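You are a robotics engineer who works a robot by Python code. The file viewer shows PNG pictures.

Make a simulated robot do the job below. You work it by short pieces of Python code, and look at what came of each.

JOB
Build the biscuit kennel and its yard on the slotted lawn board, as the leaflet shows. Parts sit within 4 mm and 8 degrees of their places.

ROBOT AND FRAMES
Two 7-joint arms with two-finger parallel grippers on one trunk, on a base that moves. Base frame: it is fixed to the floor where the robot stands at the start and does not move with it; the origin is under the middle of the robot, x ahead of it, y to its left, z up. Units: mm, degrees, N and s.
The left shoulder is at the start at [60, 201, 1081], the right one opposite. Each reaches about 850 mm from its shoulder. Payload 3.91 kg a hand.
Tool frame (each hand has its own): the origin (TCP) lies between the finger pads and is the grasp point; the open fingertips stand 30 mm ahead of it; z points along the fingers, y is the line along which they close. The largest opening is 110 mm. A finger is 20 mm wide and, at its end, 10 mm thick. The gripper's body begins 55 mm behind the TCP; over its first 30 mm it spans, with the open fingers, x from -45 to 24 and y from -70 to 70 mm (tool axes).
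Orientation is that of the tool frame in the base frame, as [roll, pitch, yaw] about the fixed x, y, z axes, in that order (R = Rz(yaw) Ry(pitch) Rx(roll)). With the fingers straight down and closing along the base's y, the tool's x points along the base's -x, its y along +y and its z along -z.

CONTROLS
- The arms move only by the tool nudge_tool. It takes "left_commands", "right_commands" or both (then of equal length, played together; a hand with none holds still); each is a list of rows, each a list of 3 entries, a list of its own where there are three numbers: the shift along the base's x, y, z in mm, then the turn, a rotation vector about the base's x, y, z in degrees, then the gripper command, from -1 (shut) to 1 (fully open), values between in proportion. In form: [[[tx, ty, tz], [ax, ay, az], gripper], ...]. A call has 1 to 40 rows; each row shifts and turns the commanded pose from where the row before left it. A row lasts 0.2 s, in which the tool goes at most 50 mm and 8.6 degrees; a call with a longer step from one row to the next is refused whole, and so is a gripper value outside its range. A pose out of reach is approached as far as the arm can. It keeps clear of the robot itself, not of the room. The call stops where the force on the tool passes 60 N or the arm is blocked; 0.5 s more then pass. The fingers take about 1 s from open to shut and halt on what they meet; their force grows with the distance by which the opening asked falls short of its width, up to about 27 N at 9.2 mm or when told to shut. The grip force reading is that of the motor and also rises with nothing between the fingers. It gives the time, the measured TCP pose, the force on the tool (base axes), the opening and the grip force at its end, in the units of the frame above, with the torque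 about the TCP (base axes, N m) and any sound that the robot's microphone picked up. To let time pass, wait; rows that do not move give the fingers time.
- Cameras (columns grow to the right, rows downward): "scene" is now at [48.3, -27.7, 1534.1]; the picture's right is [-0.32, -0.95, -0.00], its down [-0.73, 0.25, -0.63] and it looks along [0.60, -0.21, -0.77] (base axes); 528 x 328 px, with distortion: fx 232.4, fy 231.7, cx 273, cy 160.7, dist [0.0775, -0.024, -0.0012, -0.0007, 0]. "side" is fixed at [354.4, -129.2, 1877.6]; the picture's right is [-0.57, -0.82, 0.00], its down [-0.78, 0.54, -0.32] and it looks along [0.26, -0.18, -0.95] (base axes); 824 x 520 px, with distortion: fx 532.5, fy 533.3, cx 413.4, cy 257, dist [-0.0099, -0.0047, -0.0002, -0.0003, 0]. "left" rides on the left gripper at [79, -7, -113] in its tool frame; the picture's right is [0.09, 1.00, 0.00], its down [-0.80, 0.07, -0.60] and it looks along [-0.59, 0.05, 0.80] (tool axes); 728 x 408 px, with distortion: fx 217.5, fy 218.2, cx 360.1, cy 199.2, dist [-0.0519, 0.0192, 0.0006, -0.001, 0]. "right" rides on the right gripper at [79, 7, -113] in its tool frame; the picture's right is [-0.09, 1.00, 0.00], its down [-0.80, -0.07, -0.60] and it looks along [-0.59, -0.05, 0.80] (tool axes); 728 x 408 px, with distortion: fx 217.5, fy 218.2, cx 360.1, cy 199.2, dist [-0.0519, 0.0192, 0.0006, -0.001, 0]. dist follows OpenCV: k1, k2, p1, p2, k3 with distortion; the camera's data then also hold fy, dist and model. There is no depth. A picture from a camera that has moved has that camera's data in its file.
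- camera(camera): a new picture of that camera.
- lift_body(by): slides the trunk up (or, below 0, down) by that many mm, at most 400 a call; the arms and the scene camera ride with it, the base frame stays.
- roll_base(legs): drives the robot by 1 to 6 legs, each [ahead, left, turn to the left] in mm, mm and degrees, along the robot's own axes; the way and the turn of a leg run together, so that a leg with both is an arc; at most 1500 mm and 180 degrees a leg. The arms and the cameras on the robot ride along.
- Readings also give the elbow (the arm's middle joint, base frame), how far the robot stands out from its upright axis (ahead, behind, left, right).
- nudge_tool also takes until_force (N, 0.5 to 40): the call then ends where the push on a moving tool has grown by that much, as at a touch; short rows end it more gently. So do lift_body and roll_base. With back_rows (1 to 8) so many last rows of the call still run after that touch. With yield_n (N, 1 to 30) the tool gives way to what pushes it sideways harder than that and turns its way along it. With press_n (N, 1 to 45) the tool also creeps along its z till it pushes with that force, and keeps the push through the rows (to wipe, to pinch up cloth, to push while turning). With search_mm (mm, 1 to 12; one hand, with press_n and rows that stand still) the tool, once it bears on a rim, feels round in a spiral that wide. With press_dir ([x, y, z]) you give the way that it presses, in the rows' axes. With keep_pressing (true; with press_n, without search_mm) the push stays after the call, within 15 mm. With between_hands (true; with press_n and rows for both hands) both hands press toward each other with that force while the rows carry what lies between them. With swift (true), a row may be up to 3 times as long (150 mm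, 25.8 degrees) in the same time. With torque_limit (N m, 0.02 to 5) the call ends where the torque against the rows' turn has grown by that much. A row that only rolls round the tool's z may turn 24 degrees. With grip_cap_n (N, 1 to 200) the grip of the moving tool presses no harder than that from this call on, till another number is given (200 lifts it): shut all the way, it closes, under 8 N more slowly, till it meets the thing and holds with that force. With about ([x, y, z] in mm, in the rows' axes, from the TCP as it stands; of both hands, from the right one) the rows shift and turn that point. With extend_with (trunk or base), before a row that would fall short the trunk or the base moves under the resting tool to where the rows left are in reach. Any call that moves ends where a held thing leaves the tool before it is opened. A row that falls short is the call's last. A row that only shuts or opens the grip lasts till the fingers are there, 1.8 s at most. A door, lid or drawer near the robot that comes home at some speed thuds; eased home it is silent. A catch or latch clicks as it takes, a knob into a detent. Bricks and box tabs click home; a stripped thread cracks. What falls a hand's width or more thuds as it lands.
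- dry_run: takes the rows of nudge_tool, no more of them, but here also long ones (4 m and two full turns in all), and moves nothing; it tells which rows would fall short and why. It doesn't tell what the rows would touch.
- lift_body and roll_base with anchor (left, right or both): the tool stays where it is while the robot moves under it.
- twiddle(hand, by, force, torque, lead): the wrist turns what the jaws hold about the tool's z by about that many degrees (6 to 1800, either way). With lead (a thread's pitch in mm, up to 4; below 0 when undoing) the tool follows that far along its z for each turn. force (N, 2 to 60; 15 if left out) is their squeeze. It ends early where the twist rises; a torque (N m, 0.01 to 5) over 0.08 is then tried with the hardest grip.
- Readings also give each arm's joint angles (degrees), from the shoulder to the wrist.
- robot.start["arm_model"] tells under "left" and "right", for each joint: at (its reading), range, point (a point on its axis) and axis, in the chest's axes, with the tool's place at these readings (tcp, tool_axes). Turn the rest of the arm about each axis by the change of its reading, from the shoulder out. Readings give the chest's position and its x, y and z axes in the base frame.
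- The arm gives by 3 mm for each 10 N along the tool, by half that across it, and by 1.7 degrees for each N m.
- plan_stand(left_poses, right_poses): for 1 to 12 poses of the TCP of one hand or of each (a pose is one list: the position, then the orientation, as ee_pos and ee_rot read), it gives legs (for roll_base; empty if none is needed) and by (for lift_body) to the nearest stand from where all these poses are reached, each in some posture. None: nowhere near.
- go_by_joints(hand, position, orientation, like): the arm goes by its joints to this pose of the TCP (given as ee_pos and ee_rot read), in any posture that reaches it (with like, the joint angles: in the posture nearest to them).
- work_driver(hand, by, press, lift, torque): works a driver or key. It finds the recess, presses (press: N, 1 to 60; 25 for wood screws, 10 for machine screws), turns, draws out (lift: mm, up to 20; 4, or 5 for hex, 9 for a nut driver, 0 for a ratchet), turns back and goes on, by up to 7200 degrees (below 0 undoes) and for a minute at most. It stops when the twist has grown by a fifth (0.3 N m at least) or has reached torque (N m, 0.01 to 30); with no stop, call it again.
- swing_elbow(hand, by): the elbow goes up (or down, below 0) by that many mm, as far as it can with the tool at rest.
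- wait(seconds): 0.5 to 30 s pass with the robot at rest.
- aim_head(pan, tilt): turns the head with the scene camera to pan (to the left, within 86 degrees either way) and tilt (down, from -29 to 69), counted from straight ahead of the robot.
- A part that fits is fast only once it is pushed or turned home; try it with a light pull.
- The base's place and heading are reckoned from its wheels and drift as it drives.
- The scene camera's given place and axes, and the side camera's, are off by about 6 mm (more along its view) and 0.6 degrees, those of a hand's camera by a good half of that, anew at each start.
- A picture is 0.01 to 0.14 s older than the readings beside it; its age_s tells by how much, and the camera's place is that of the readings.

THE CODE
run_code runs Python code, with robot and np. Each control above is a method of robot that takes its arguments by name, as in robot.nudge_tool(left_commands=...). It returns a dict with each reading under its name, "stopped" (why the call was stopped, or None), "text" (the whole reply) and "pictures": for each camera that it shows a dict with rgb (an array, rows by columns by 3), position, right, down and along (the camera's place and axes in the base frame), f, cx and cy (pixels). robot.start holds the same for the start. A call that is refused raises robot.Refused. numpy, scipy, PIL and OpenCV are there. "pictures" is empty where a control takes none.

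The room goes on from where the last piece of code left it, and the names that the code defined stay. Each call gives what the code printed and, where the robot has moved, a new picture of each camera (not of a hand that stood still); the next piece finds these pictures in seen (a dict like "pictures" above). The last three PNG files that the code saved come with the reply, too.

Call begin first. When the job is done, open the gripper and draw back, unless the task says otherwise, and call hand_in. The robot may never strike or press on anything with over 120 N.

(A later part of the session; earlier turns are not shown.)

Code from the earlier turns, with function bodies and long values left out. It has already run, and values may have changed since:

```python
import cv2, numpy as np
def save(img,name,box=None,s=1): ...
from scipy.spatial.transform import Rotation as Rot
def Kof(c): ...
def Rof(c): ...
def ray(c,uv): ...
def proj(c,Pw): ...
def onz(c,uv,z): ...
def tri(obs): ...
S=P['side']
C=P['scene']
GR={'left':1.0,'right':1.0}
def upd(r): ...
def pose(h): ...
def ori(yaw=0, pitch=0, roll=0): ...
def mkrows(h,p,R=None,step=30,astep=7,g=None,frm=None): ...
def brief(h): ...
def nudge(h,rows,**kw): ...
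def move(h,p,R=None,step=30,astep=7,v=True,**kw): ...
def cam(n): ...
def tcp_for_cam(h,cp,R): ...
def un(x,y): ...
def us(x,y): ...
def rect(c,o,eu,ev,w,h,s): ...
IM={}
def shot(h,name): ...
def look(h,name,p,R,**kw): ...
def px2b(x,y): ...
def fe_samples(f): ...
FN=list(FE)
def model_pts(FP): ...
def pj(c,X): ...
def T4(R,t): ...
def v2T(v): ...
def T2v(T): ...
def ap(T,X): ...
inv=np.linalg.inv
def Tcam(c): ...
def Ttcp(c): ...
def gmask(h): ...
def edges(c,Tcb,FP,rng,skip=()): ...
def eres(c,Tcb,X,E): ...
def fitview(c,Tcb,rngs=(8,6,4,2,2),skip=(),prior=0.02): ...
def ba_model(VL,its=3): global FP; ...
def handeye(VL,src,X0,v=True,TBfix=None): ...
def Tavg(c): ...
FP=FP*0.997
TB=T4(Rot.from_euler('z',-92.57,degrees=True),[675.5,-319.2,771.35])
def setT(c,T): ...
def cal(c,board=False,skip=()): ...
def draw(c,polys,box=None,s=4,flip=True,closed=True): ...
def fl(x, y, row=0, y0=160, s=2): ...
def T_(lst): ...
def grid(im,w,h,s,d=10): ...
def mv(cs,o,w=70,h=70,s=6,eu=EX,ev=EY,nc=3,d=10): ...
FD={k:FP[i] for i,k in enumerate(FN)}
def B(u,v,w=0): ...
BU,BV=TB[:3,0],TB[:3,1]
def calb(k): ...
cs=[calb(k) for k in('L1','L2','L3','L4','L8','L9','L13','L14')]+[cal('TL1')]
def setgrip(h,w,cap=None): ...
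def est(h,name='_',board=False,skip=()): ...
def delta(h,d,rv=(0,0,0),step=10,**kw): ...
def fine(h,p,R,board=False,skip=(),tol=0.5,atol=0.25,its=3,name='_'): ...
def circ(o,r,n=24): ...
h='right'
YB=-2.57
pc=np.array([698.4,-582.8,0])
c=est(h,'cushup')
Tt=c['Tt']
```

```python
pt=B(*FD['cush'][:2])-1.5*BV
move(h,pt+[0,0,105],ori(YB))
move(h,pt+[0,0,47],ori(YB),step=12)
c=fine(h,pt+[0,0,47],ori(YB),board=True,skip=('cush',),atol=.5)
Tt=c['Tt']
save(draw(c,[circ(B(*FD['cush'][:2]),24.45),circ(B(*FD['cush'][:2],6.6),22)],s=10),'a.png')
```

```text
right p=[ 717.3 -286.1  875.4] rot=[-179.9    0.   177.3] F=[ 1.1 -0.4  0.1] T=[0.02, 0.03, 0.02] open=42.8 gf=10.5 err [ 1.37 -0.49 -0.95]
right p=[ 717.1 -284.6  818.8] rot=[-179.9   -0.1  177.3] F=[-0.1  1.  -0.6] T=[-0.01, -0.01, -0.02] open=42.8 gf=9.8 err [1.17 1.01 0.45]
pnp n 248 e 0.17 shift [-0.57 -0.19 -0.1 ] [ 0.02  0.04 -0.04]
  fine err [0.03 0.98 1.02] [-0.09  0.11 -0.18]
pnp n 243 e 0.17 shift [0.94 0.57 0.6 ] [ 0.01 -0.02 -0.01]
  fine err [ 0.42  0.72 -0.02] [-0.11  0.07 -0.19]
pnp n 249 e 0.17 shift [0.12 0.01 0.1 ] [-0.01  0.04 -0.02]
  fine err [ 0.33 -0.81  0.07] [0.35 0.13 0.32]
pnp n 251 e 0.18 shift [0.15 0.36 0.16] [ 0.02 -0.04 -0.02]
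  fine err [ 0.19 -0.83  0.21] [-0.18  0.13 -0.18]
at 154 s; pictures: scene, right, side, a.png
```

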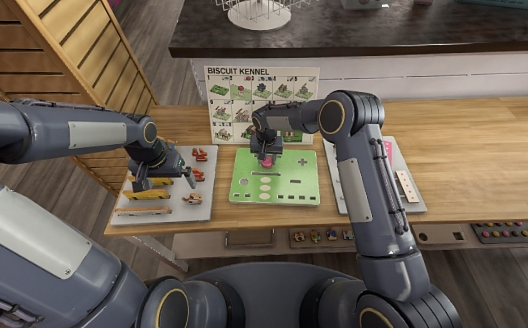

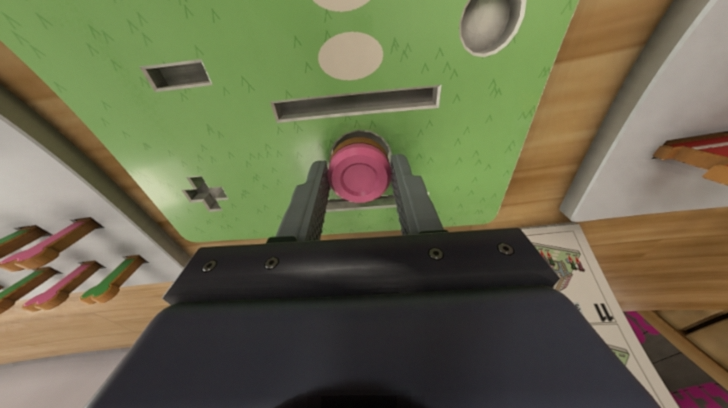

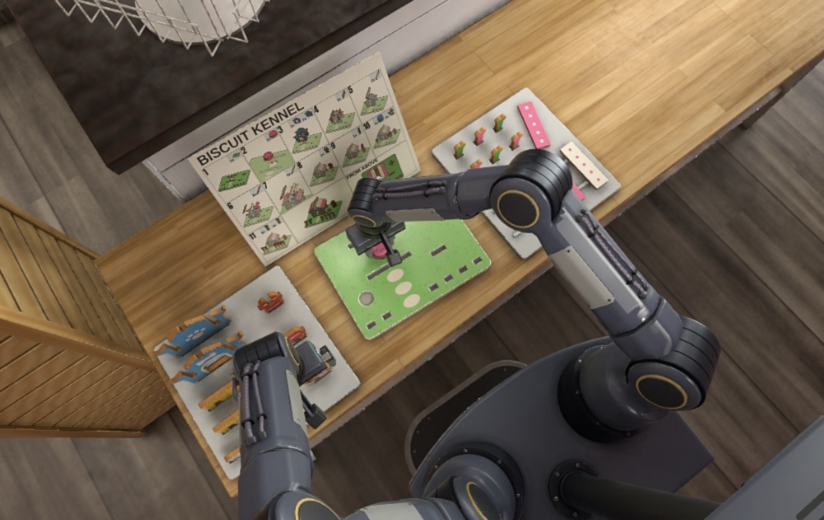

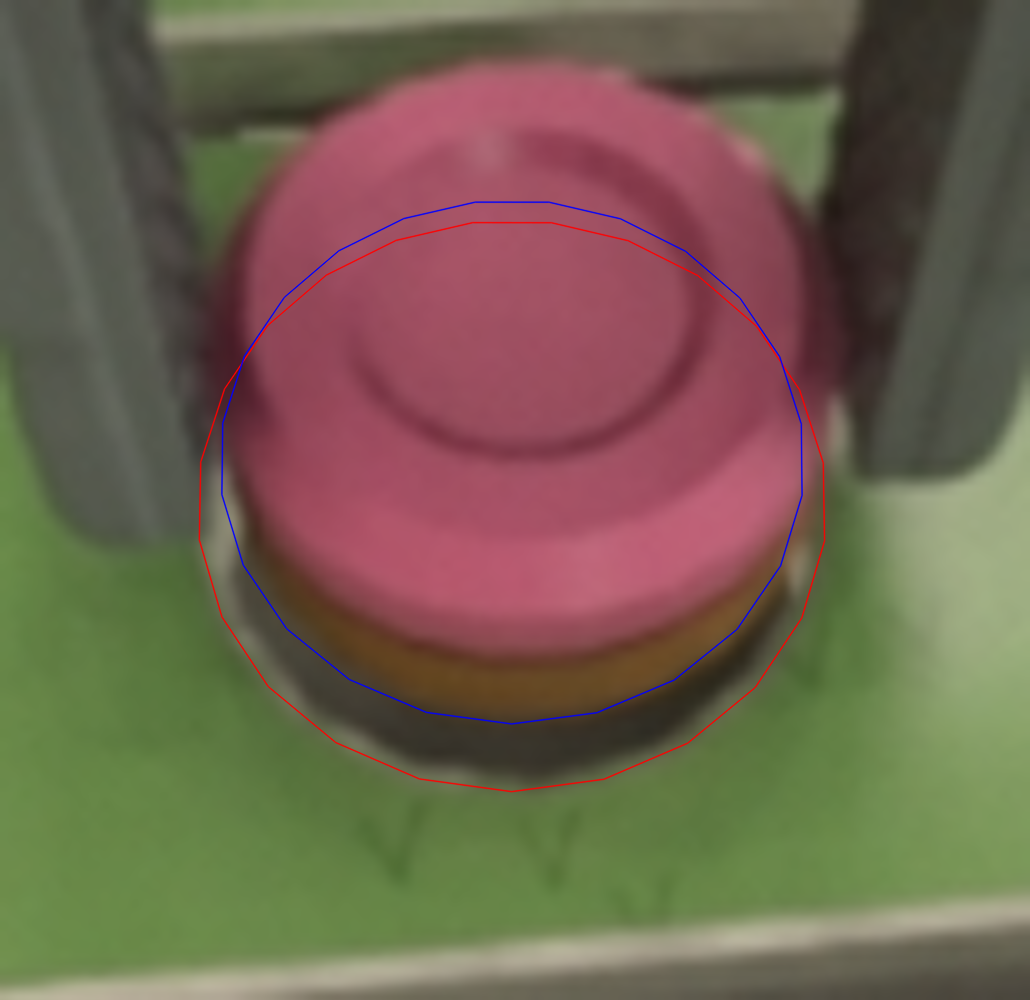

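```python
r=delta(h,[0,0.3,-16],step=2,until_force=4)
c=est(h,board=True,skip=('cush',));print(c['Tt'][:3,3],brief(h))
```

```text
pnp n 250 e 0.18 shift [0.03 0.21 0.47] [-0.01  0.03  0.04]
[ 715.74 -285.99  802.23] right p=[ 716.3 -286.4  801.1] rot=[-179.8   -0.2  177.2] F=[-0.4 -0.2 -0.8] T=[0.04, -0.04, 0.01] open=42.8 gf=10.0
at 156 s; pictures: scene, right, side
```

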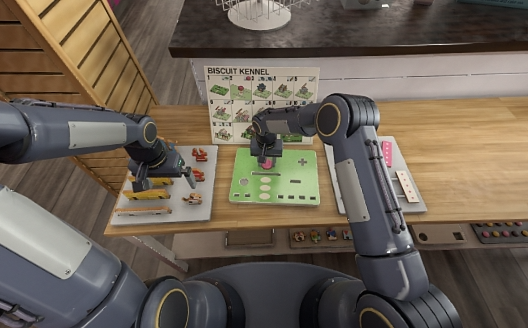

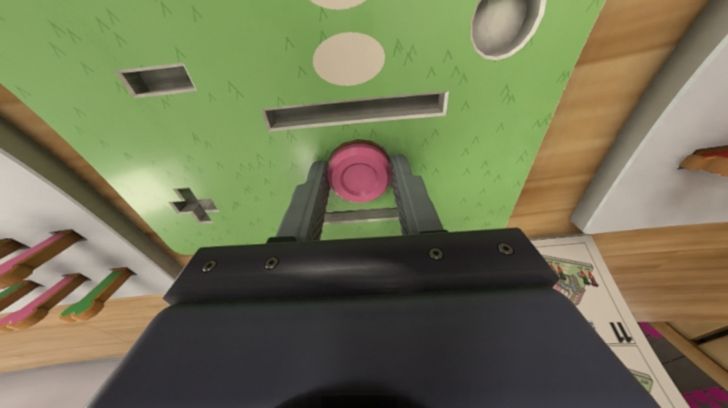

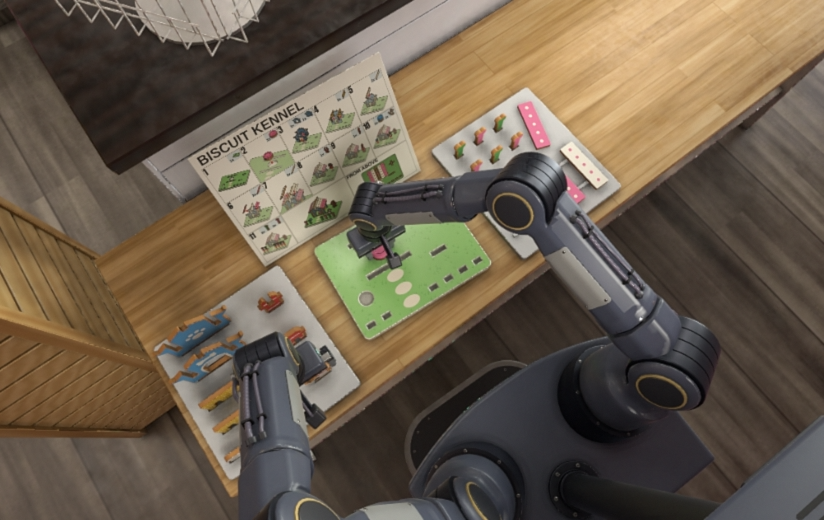

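```python
setgrip(h,60);delta(h,[0,0,50],step=12)
setgrip(h,110)
look(h,'cu1',(660,-330,870),ori(0))
look(h,'cu2',(690,-400,870),ori(50))
cs=[cal(k,True,('cush',)) for k in('cu1','cu2')]
save(mv(cs,B(*FD['cush'][:2],10),70,70,8,BU,BV,nc=2),'a.png')
move(h,np.array([620,-560,930.]),ori(0))
```

```text
pnp n 481 e 0.14 shift [0.58 0.29 0.65] [ 0.01  0.04 -0.  ]
pnp n 328 e 0.12 shift [-0.16  0.21  0.55] [ 0.01  0.05 -0.01]
right p=[ 622.3 -559.6  930.4] rot=[ 179.6    0.2 -179.7] F=[-0.6  0.3  0. ] T=[-0.02, 0.0, 0.0] open=110.1 gf=0.0 err [2.3 0.4 0.4]
at 166 s; pictures: scene, right, side, a.png
```

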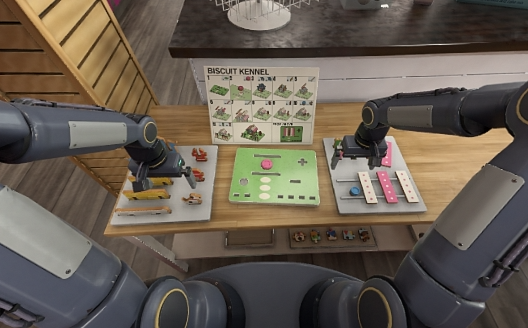

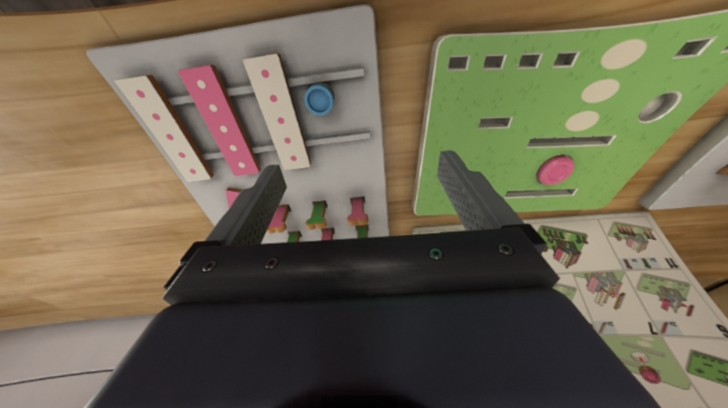

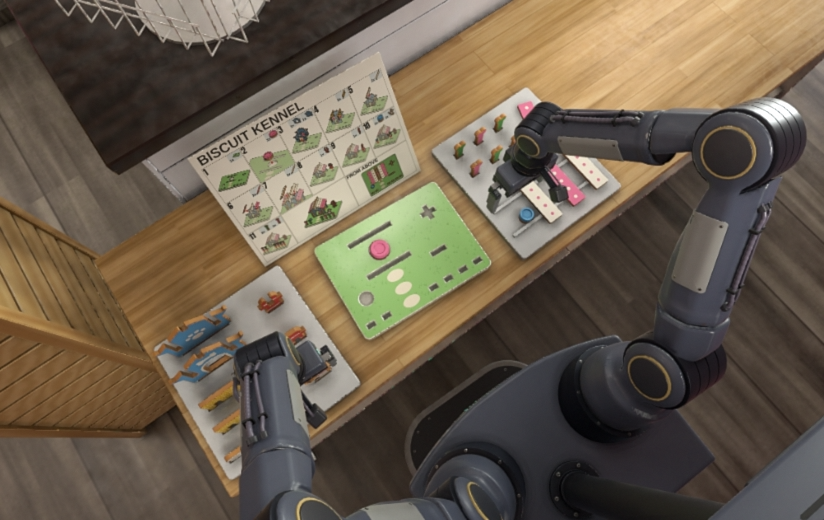

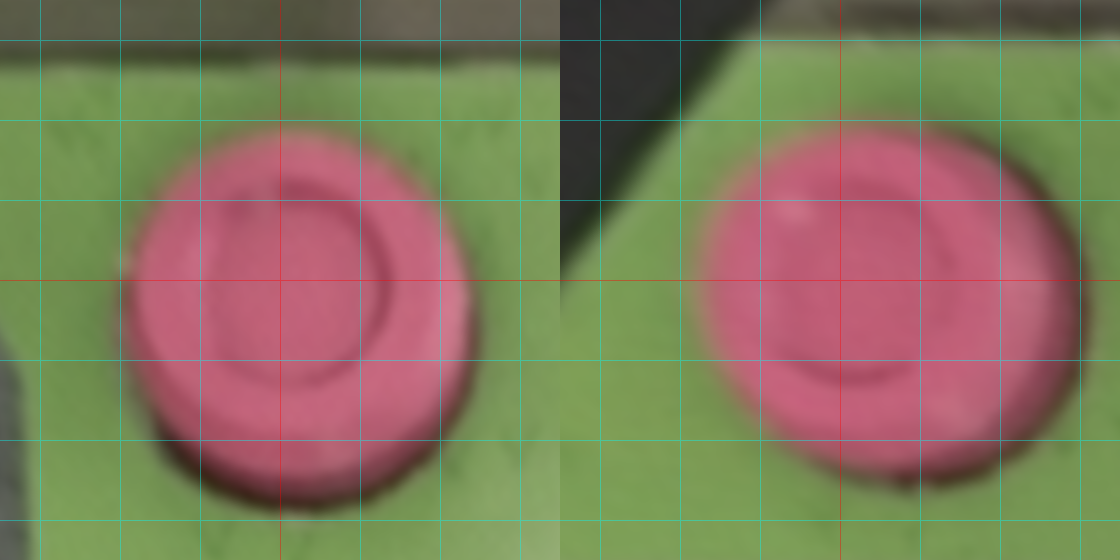

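```python
h='left'
look(h,'G0',(600,80,940),ori(0,15))
look(h,'G1',(640,20,960),ori(20,10))
look(h,'G2',(720,-40,950),ori(60,0))
look(h,'G3',(760,-40,950),ori(90,10))
look(h,'G4',(660,-40,930),ori(90,10))
look(h,'G5',(560,-30,930),ori(70,10))
save(np.vstack([IM[k]['rgb'][::-1,::-1][160:] for k in('G0','G1','G2')]),'a.png',None,2)
save(np.vstack([IM[k]['rgb'][::-1,::-1][160:] for k in('G3','G4','G5')]),'b.png',None,2)
```

```text
at 178 s; pictures: scene, left, side, a.png, b.png
```

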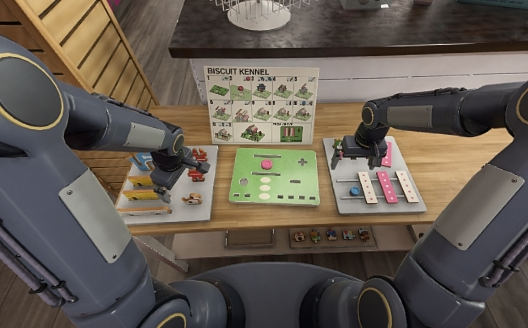

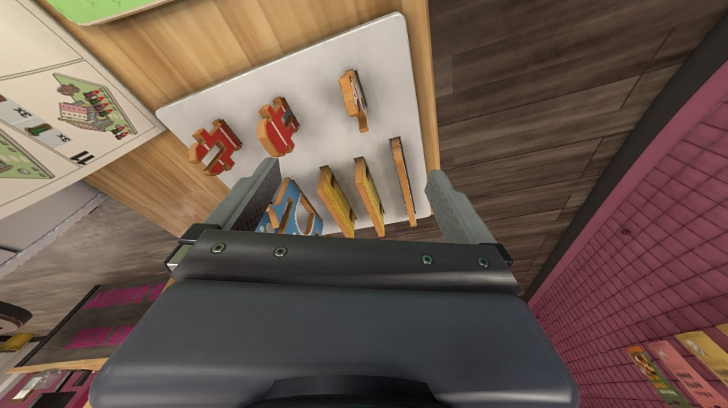

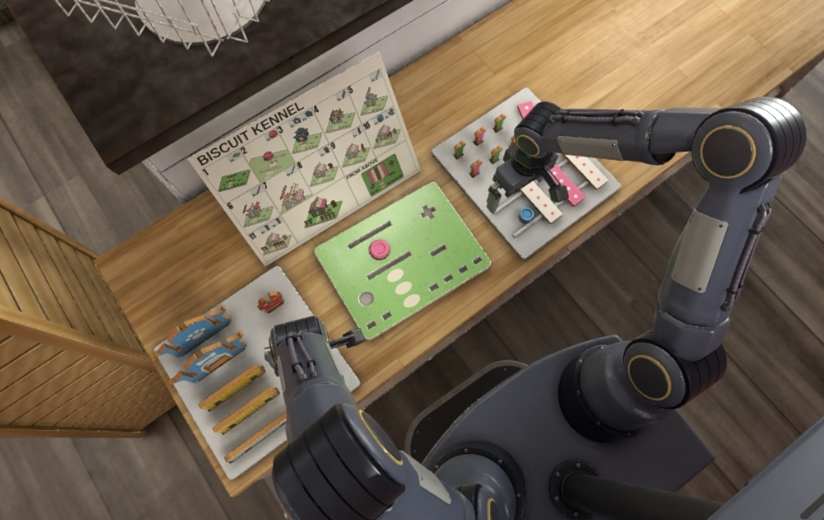

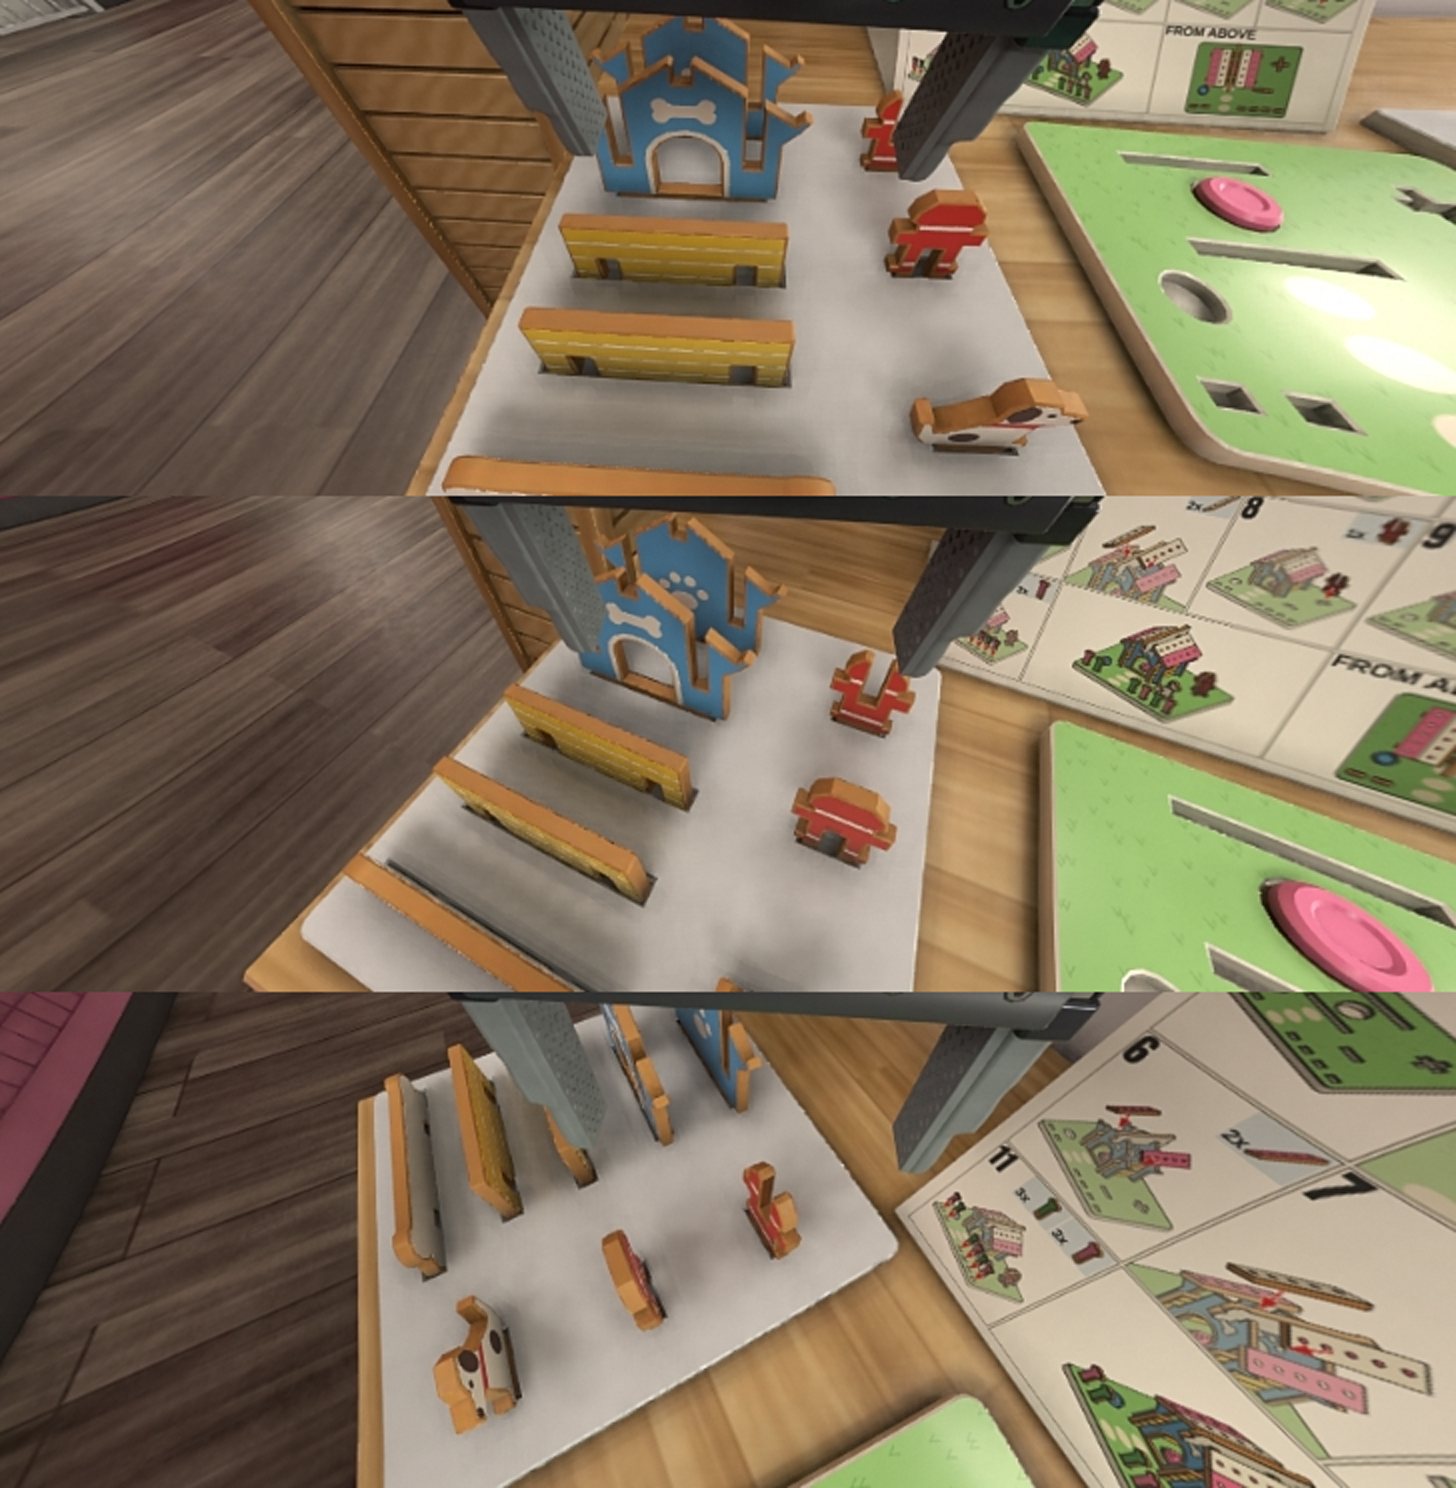

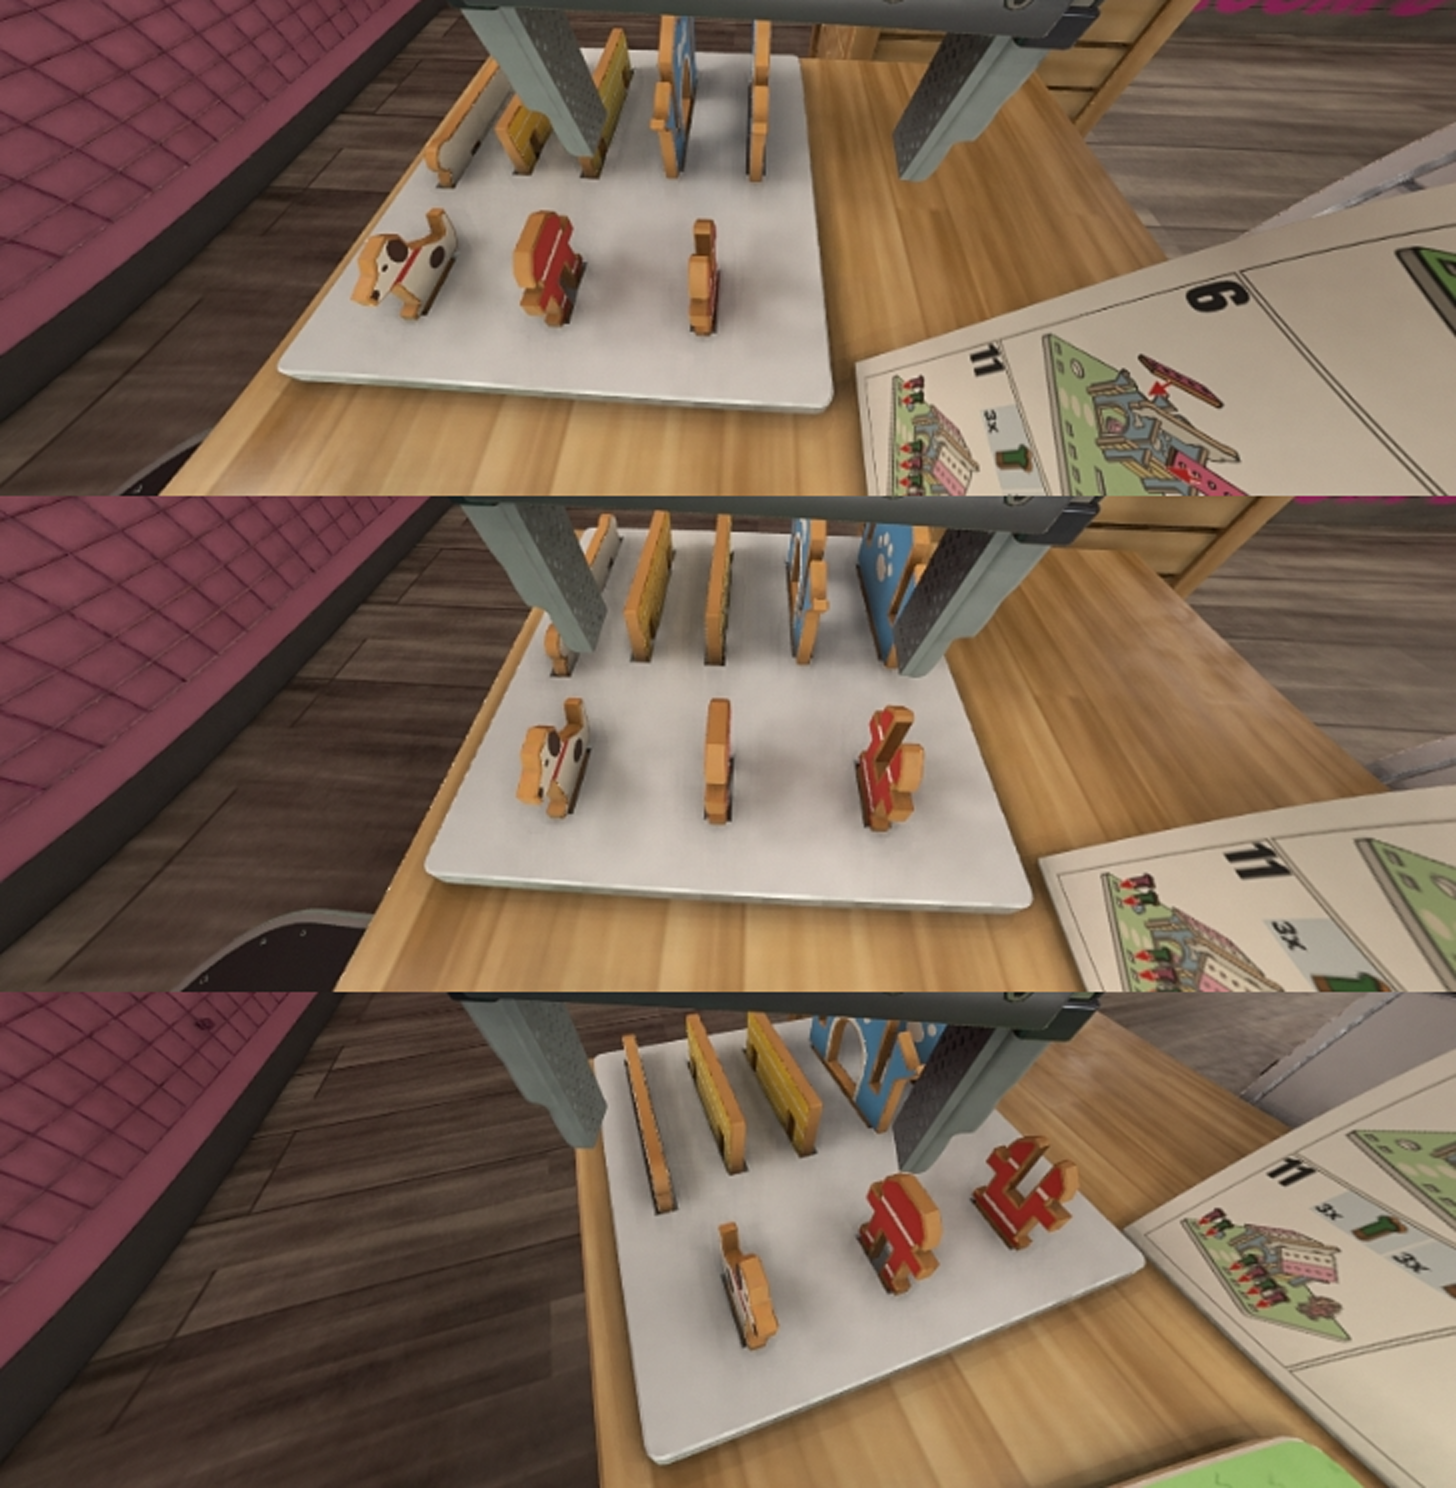

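```python
CG={k:cal(k) for k in('G0','G1','G2','G3','G4','G5','TL0','TL1','TL2')}
save(mv([CG['G4']],(660,60,767.5),340,380,3.5,nc=1,d=20),'a.png')
save(mv([CG['G0']],(660,60,767.5),340,380,3.5,nc=1,d=20),'b.png')
save(mv([CG['TL1']],(660,60,767.5),340,380,3.5,nc=1,d=20),'c.png')
```

```text
at 178 s; pictures: a.png, b.png, c.png
```

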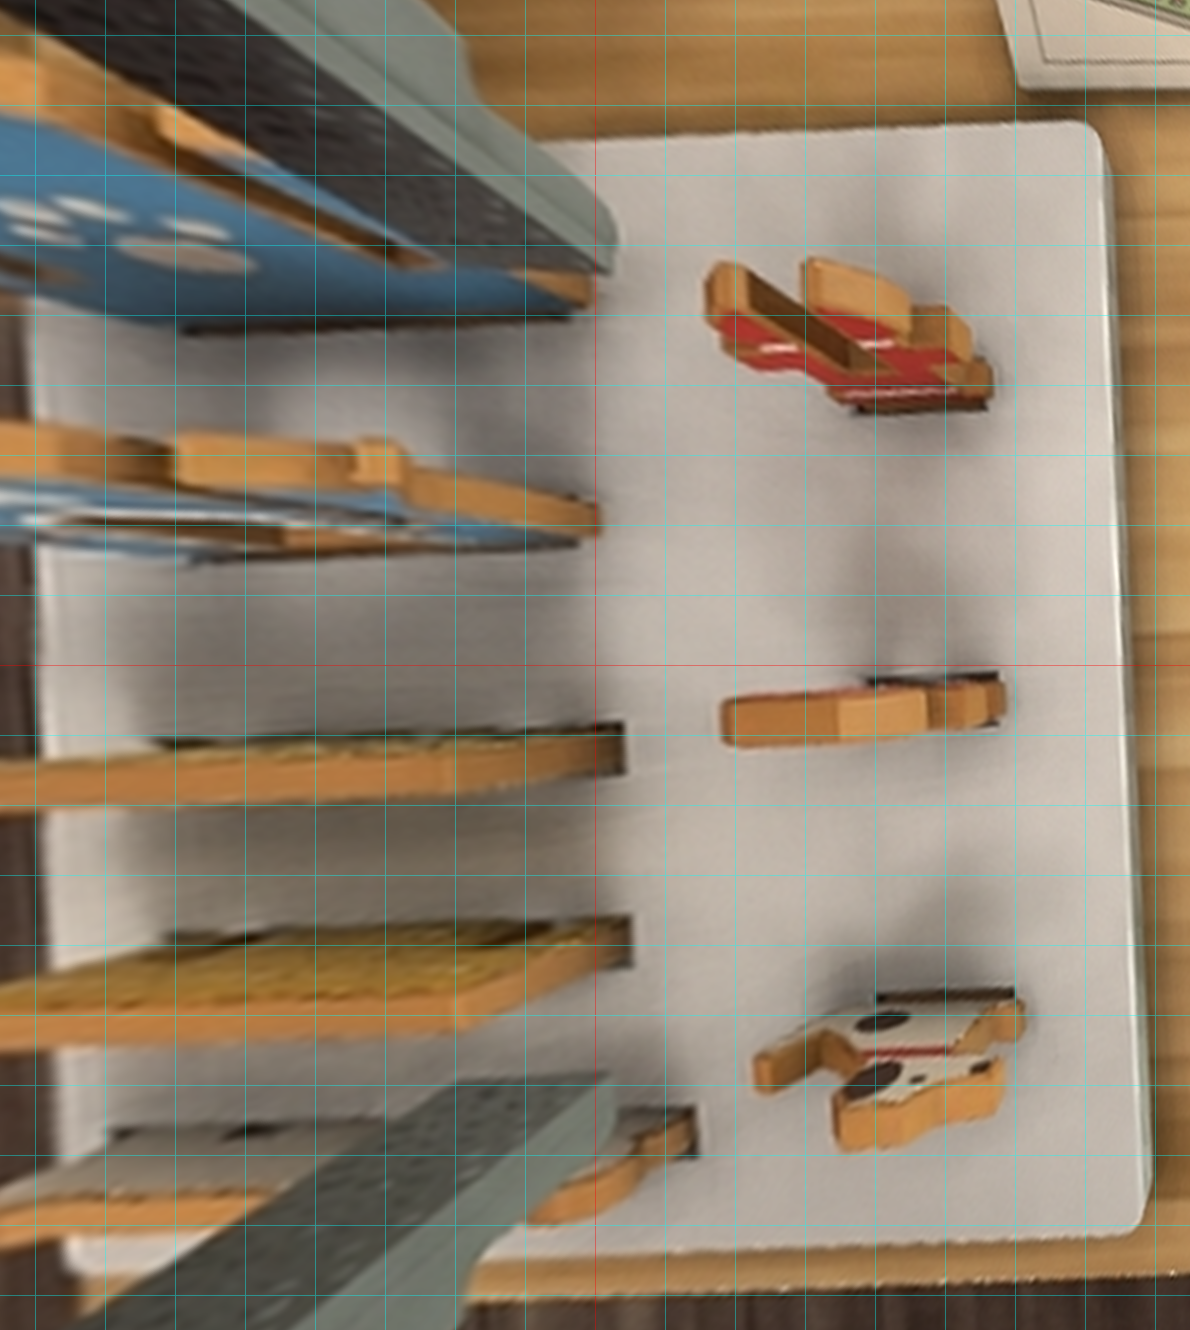

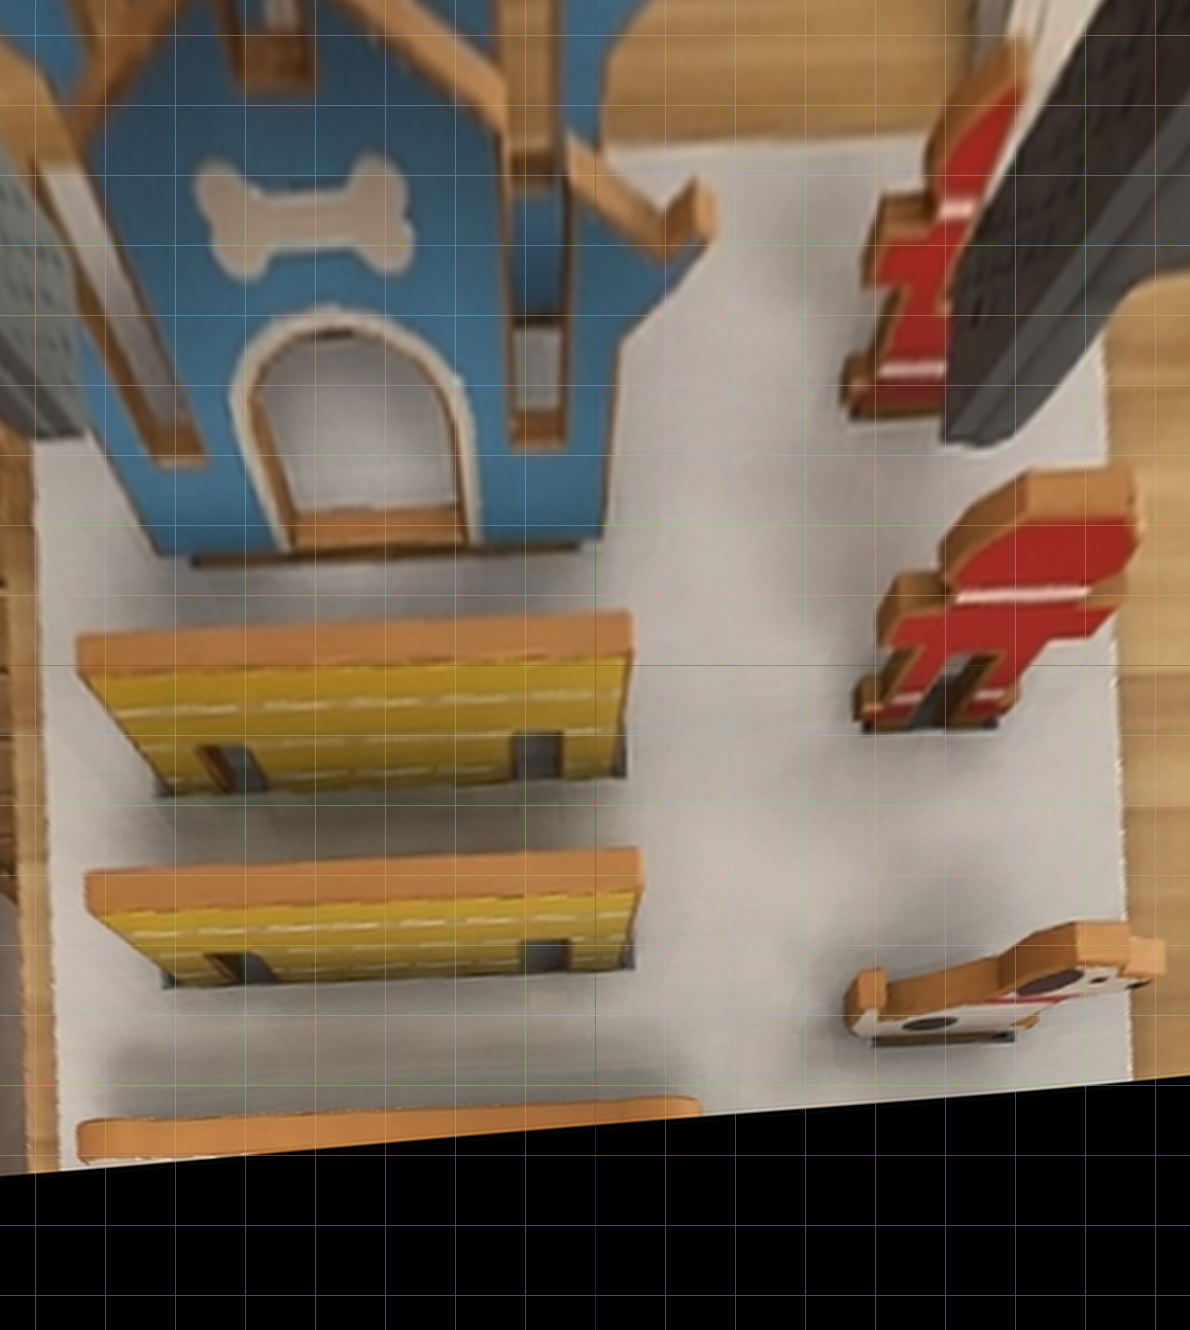

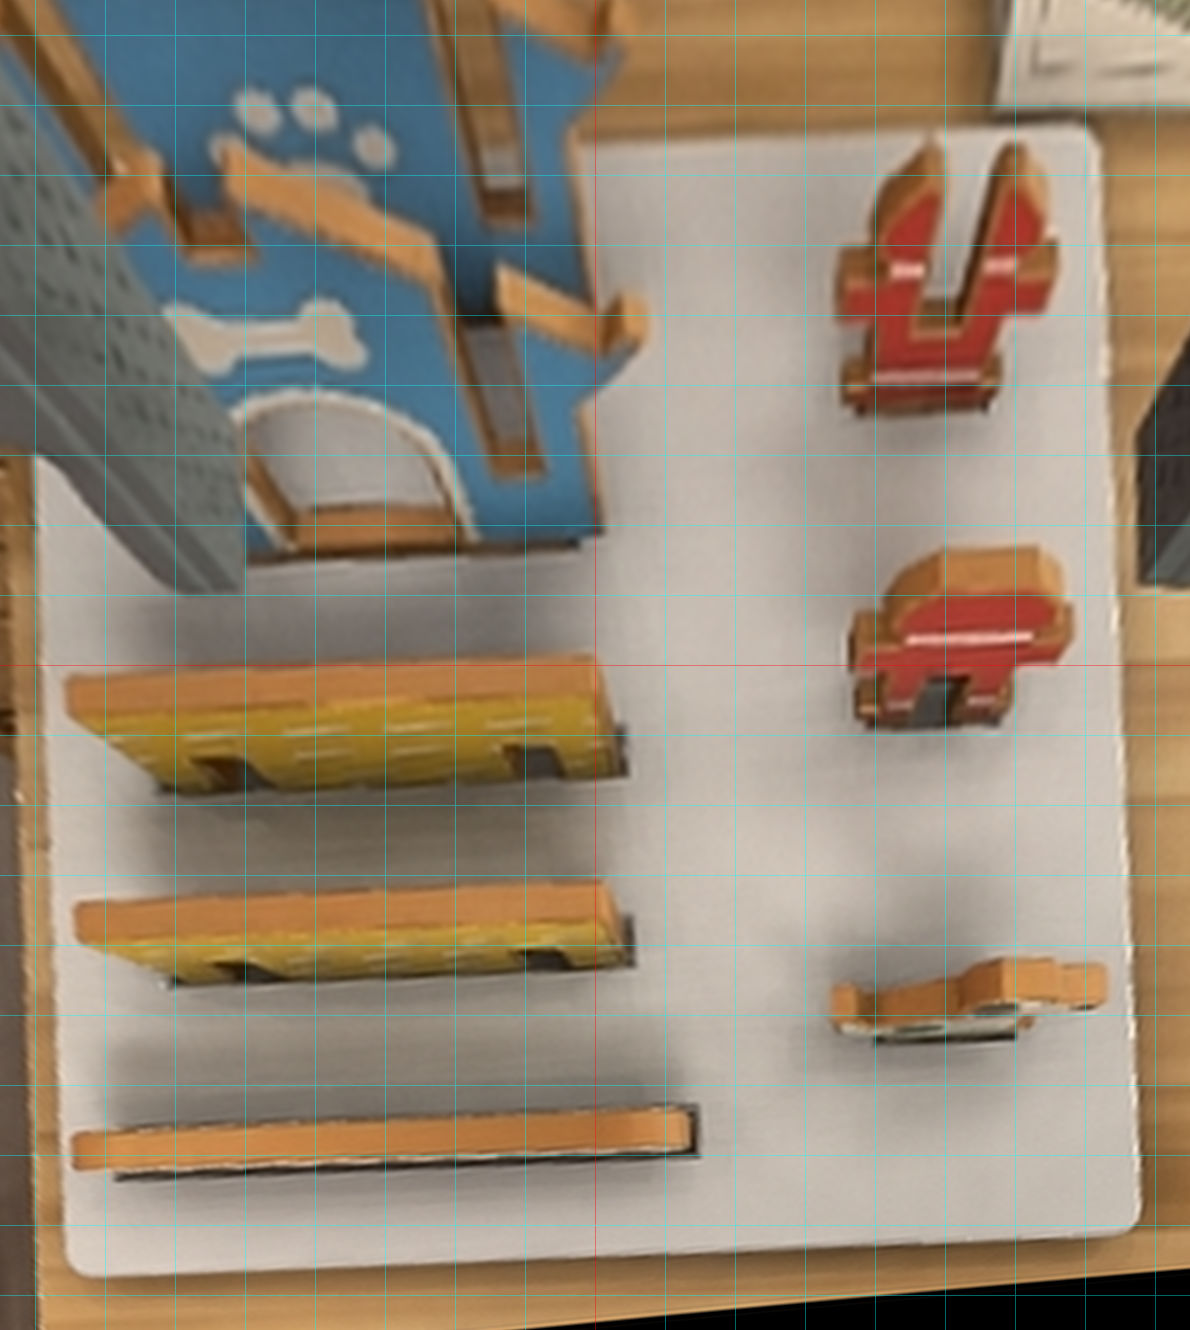

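```python
YL=2.2
def dirs(y): a=np.radians(y); return np.array([np.sin(a),-np.cos(a),0]),np.array([np.cos(a),np.sin(a),0])
LU,LV=dirs(YL);EZ=np.array([0,0,1.])
PL={'gb':(764.0,122.7),'gf':(697.7,119.9),'w1':(633.4,118.1),'w2':(578.4,116.1),'ridge':(523.3,114.3),'hA':(739.7,-33.4),'hB':(649.4,-36.3),'dog':(559.7,-40)}
PL={k:np.array([*v,767.5]) for k,v in PL.items()}
def grid(im,w,h,s,d=10):
    H,W=im.shape[:2];o=im.copy()
    for x in np.arange(-(w//2//d)*d,w/2,d): cv2.line(o,(int(W/2+x*s),0),(int(W/2+x*s),H),(255,0,0) if x==0 else (0,255,255),1)
    for y in np.arange(-(h//2//d)*d,h/2,d): cv2.line(o,(0,int(H/2+y*s)),(W,int(H/2+y*s)),(255,0,0) if y==0 else (0,255,255),1)
    return cv2.addWeighted(im,.6,o,.4,0)
save(mv([CG[k] for k in('G0','G1','TL1','G5')],PL['gf']-5*LV+[0,0,50],180,140,4,LU,EZ,nc=2),'a.png')
save(mv([CG[k] for k in('G0','G1','TL1','G4')],PL['gb']-5*LV+[0,0,50],180,140,4,LU,EZ,nc=2),'b.png')
```

```text
at 178 s; pictures: a.png, b.png
```

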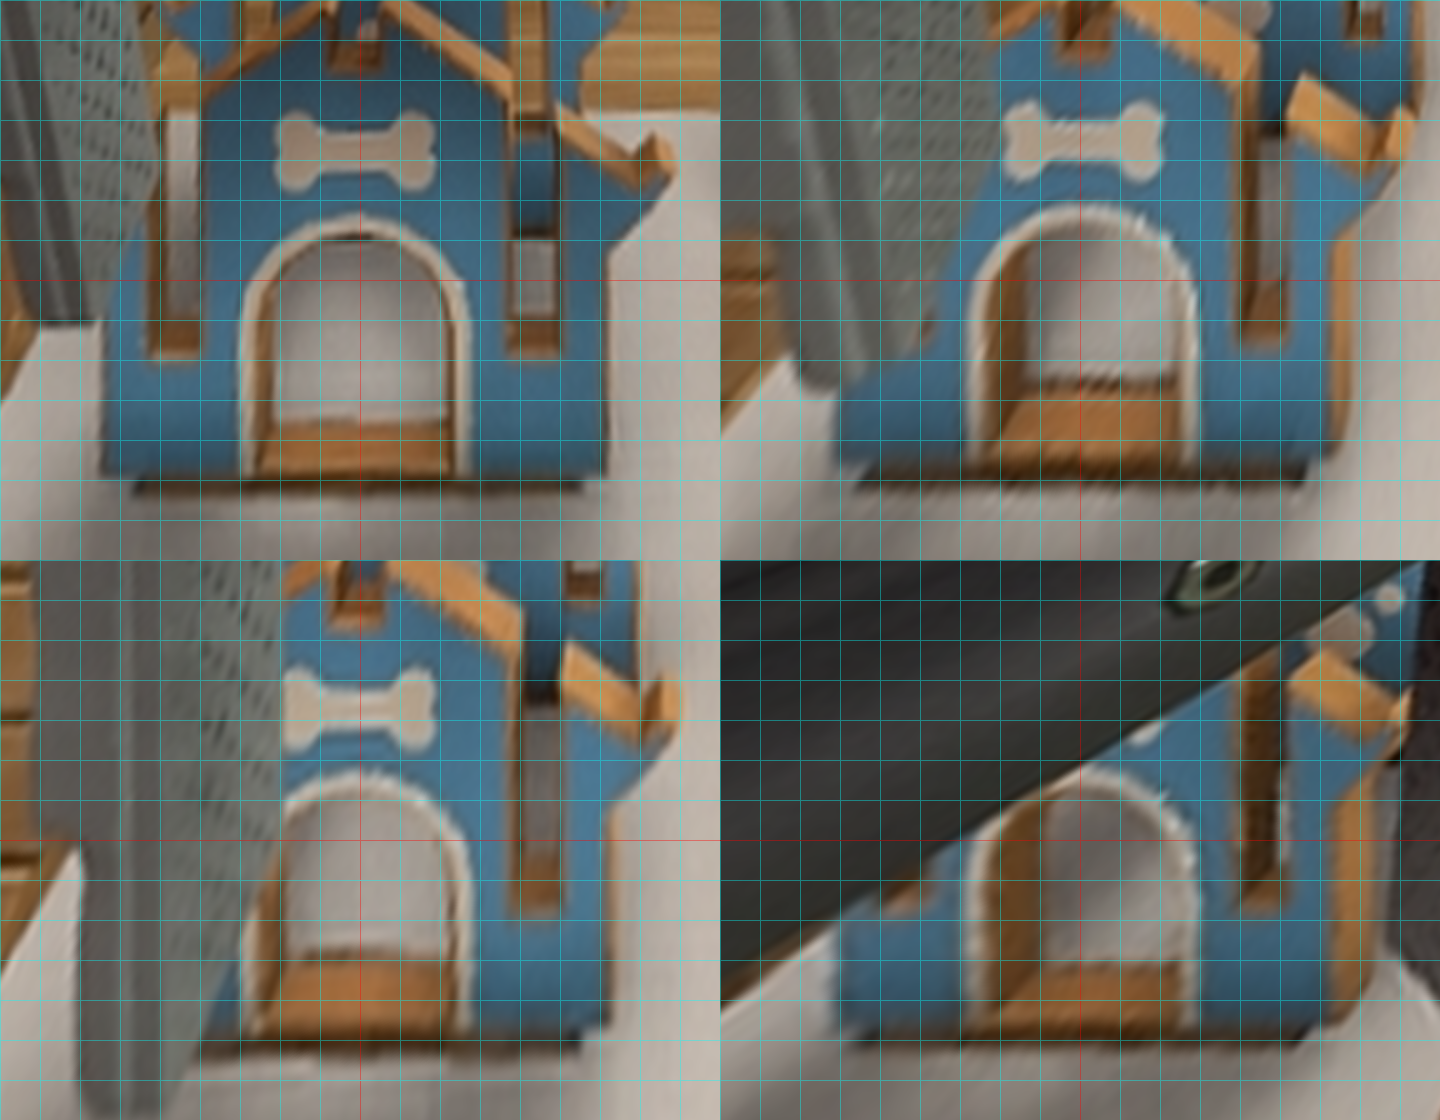

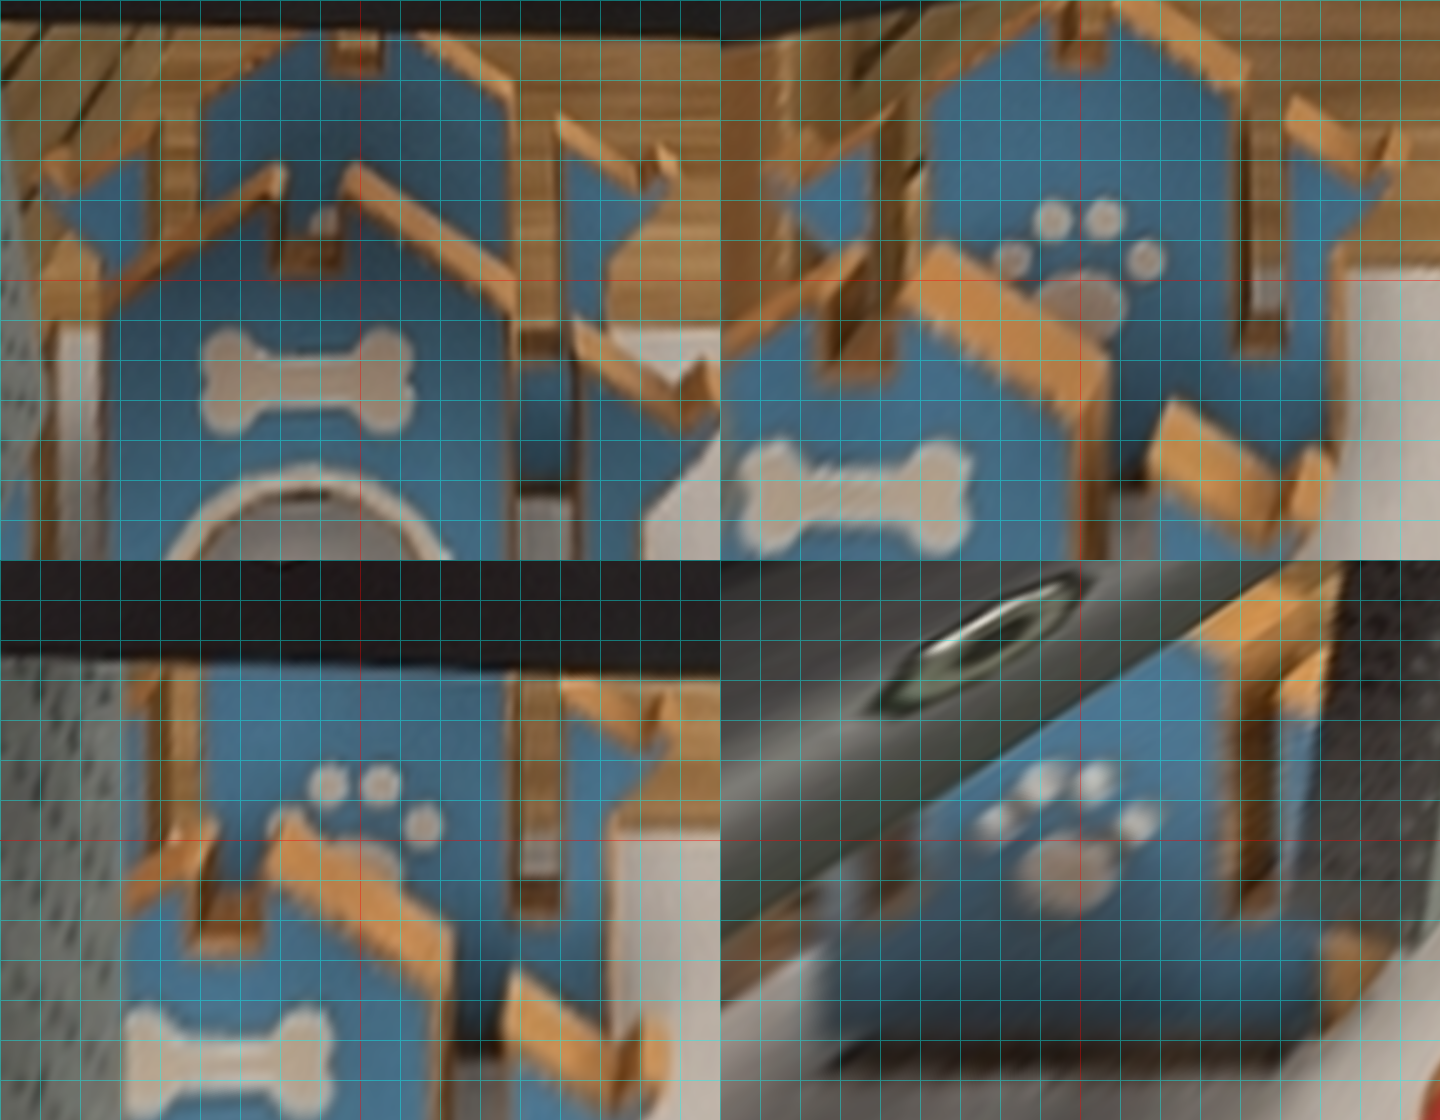

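```python
print(onz(C,[(128,243),(157,232)],0), onz(S,[(140,435),(0,430)],0))
def azi(c,uv): d=ray(c,uv)[0];return c['position'][:2],d[:2]/np.linalg.norm(d[:2])
def vline(obs):
    A=np.zeros((2,2));b=np.zeros(2)
    for c,uv in obs:
        p,d=azi(c,uv);M=np.eye(2)-np.outer(d,d);A+=M;b+=M@p
    return np.linalg.solve(A,b)
print(vline([(CG['G0'],fl(370,170,0)),(CG['G1'],fl(470,580,1)),(C,(80,203))]))
print(vline([(CG['G3'],fl(1140,70,0)),(CG['G4'],fl(1230,550,1)),(S,(50,232))]))
print('edge-on plane', onz(CG['G3'],[fl(1085,135,0)],0))
for k in('gb','gf'):
    p=PL[k]+[0,0,190]
    print(robot.dry_run(left_commands=mkrows('left',p,ori(90+YL))+[[[0,0,-95],[0,0,0],1]])['text'])
```

```text
[[889.15 672.84   0.  ]
 [903.65 500.06   0.  ]] [[ 875.59  626.19    0.  ]
 [1159.44 1013.61    0.  ]]
[863.64 634.66]
[1291.53  358.89]
edge-on plane [[1856.31  895.65    0.  ]]
every row is in reach
every row is in reach
at 178 s; pictures: scene, side
```

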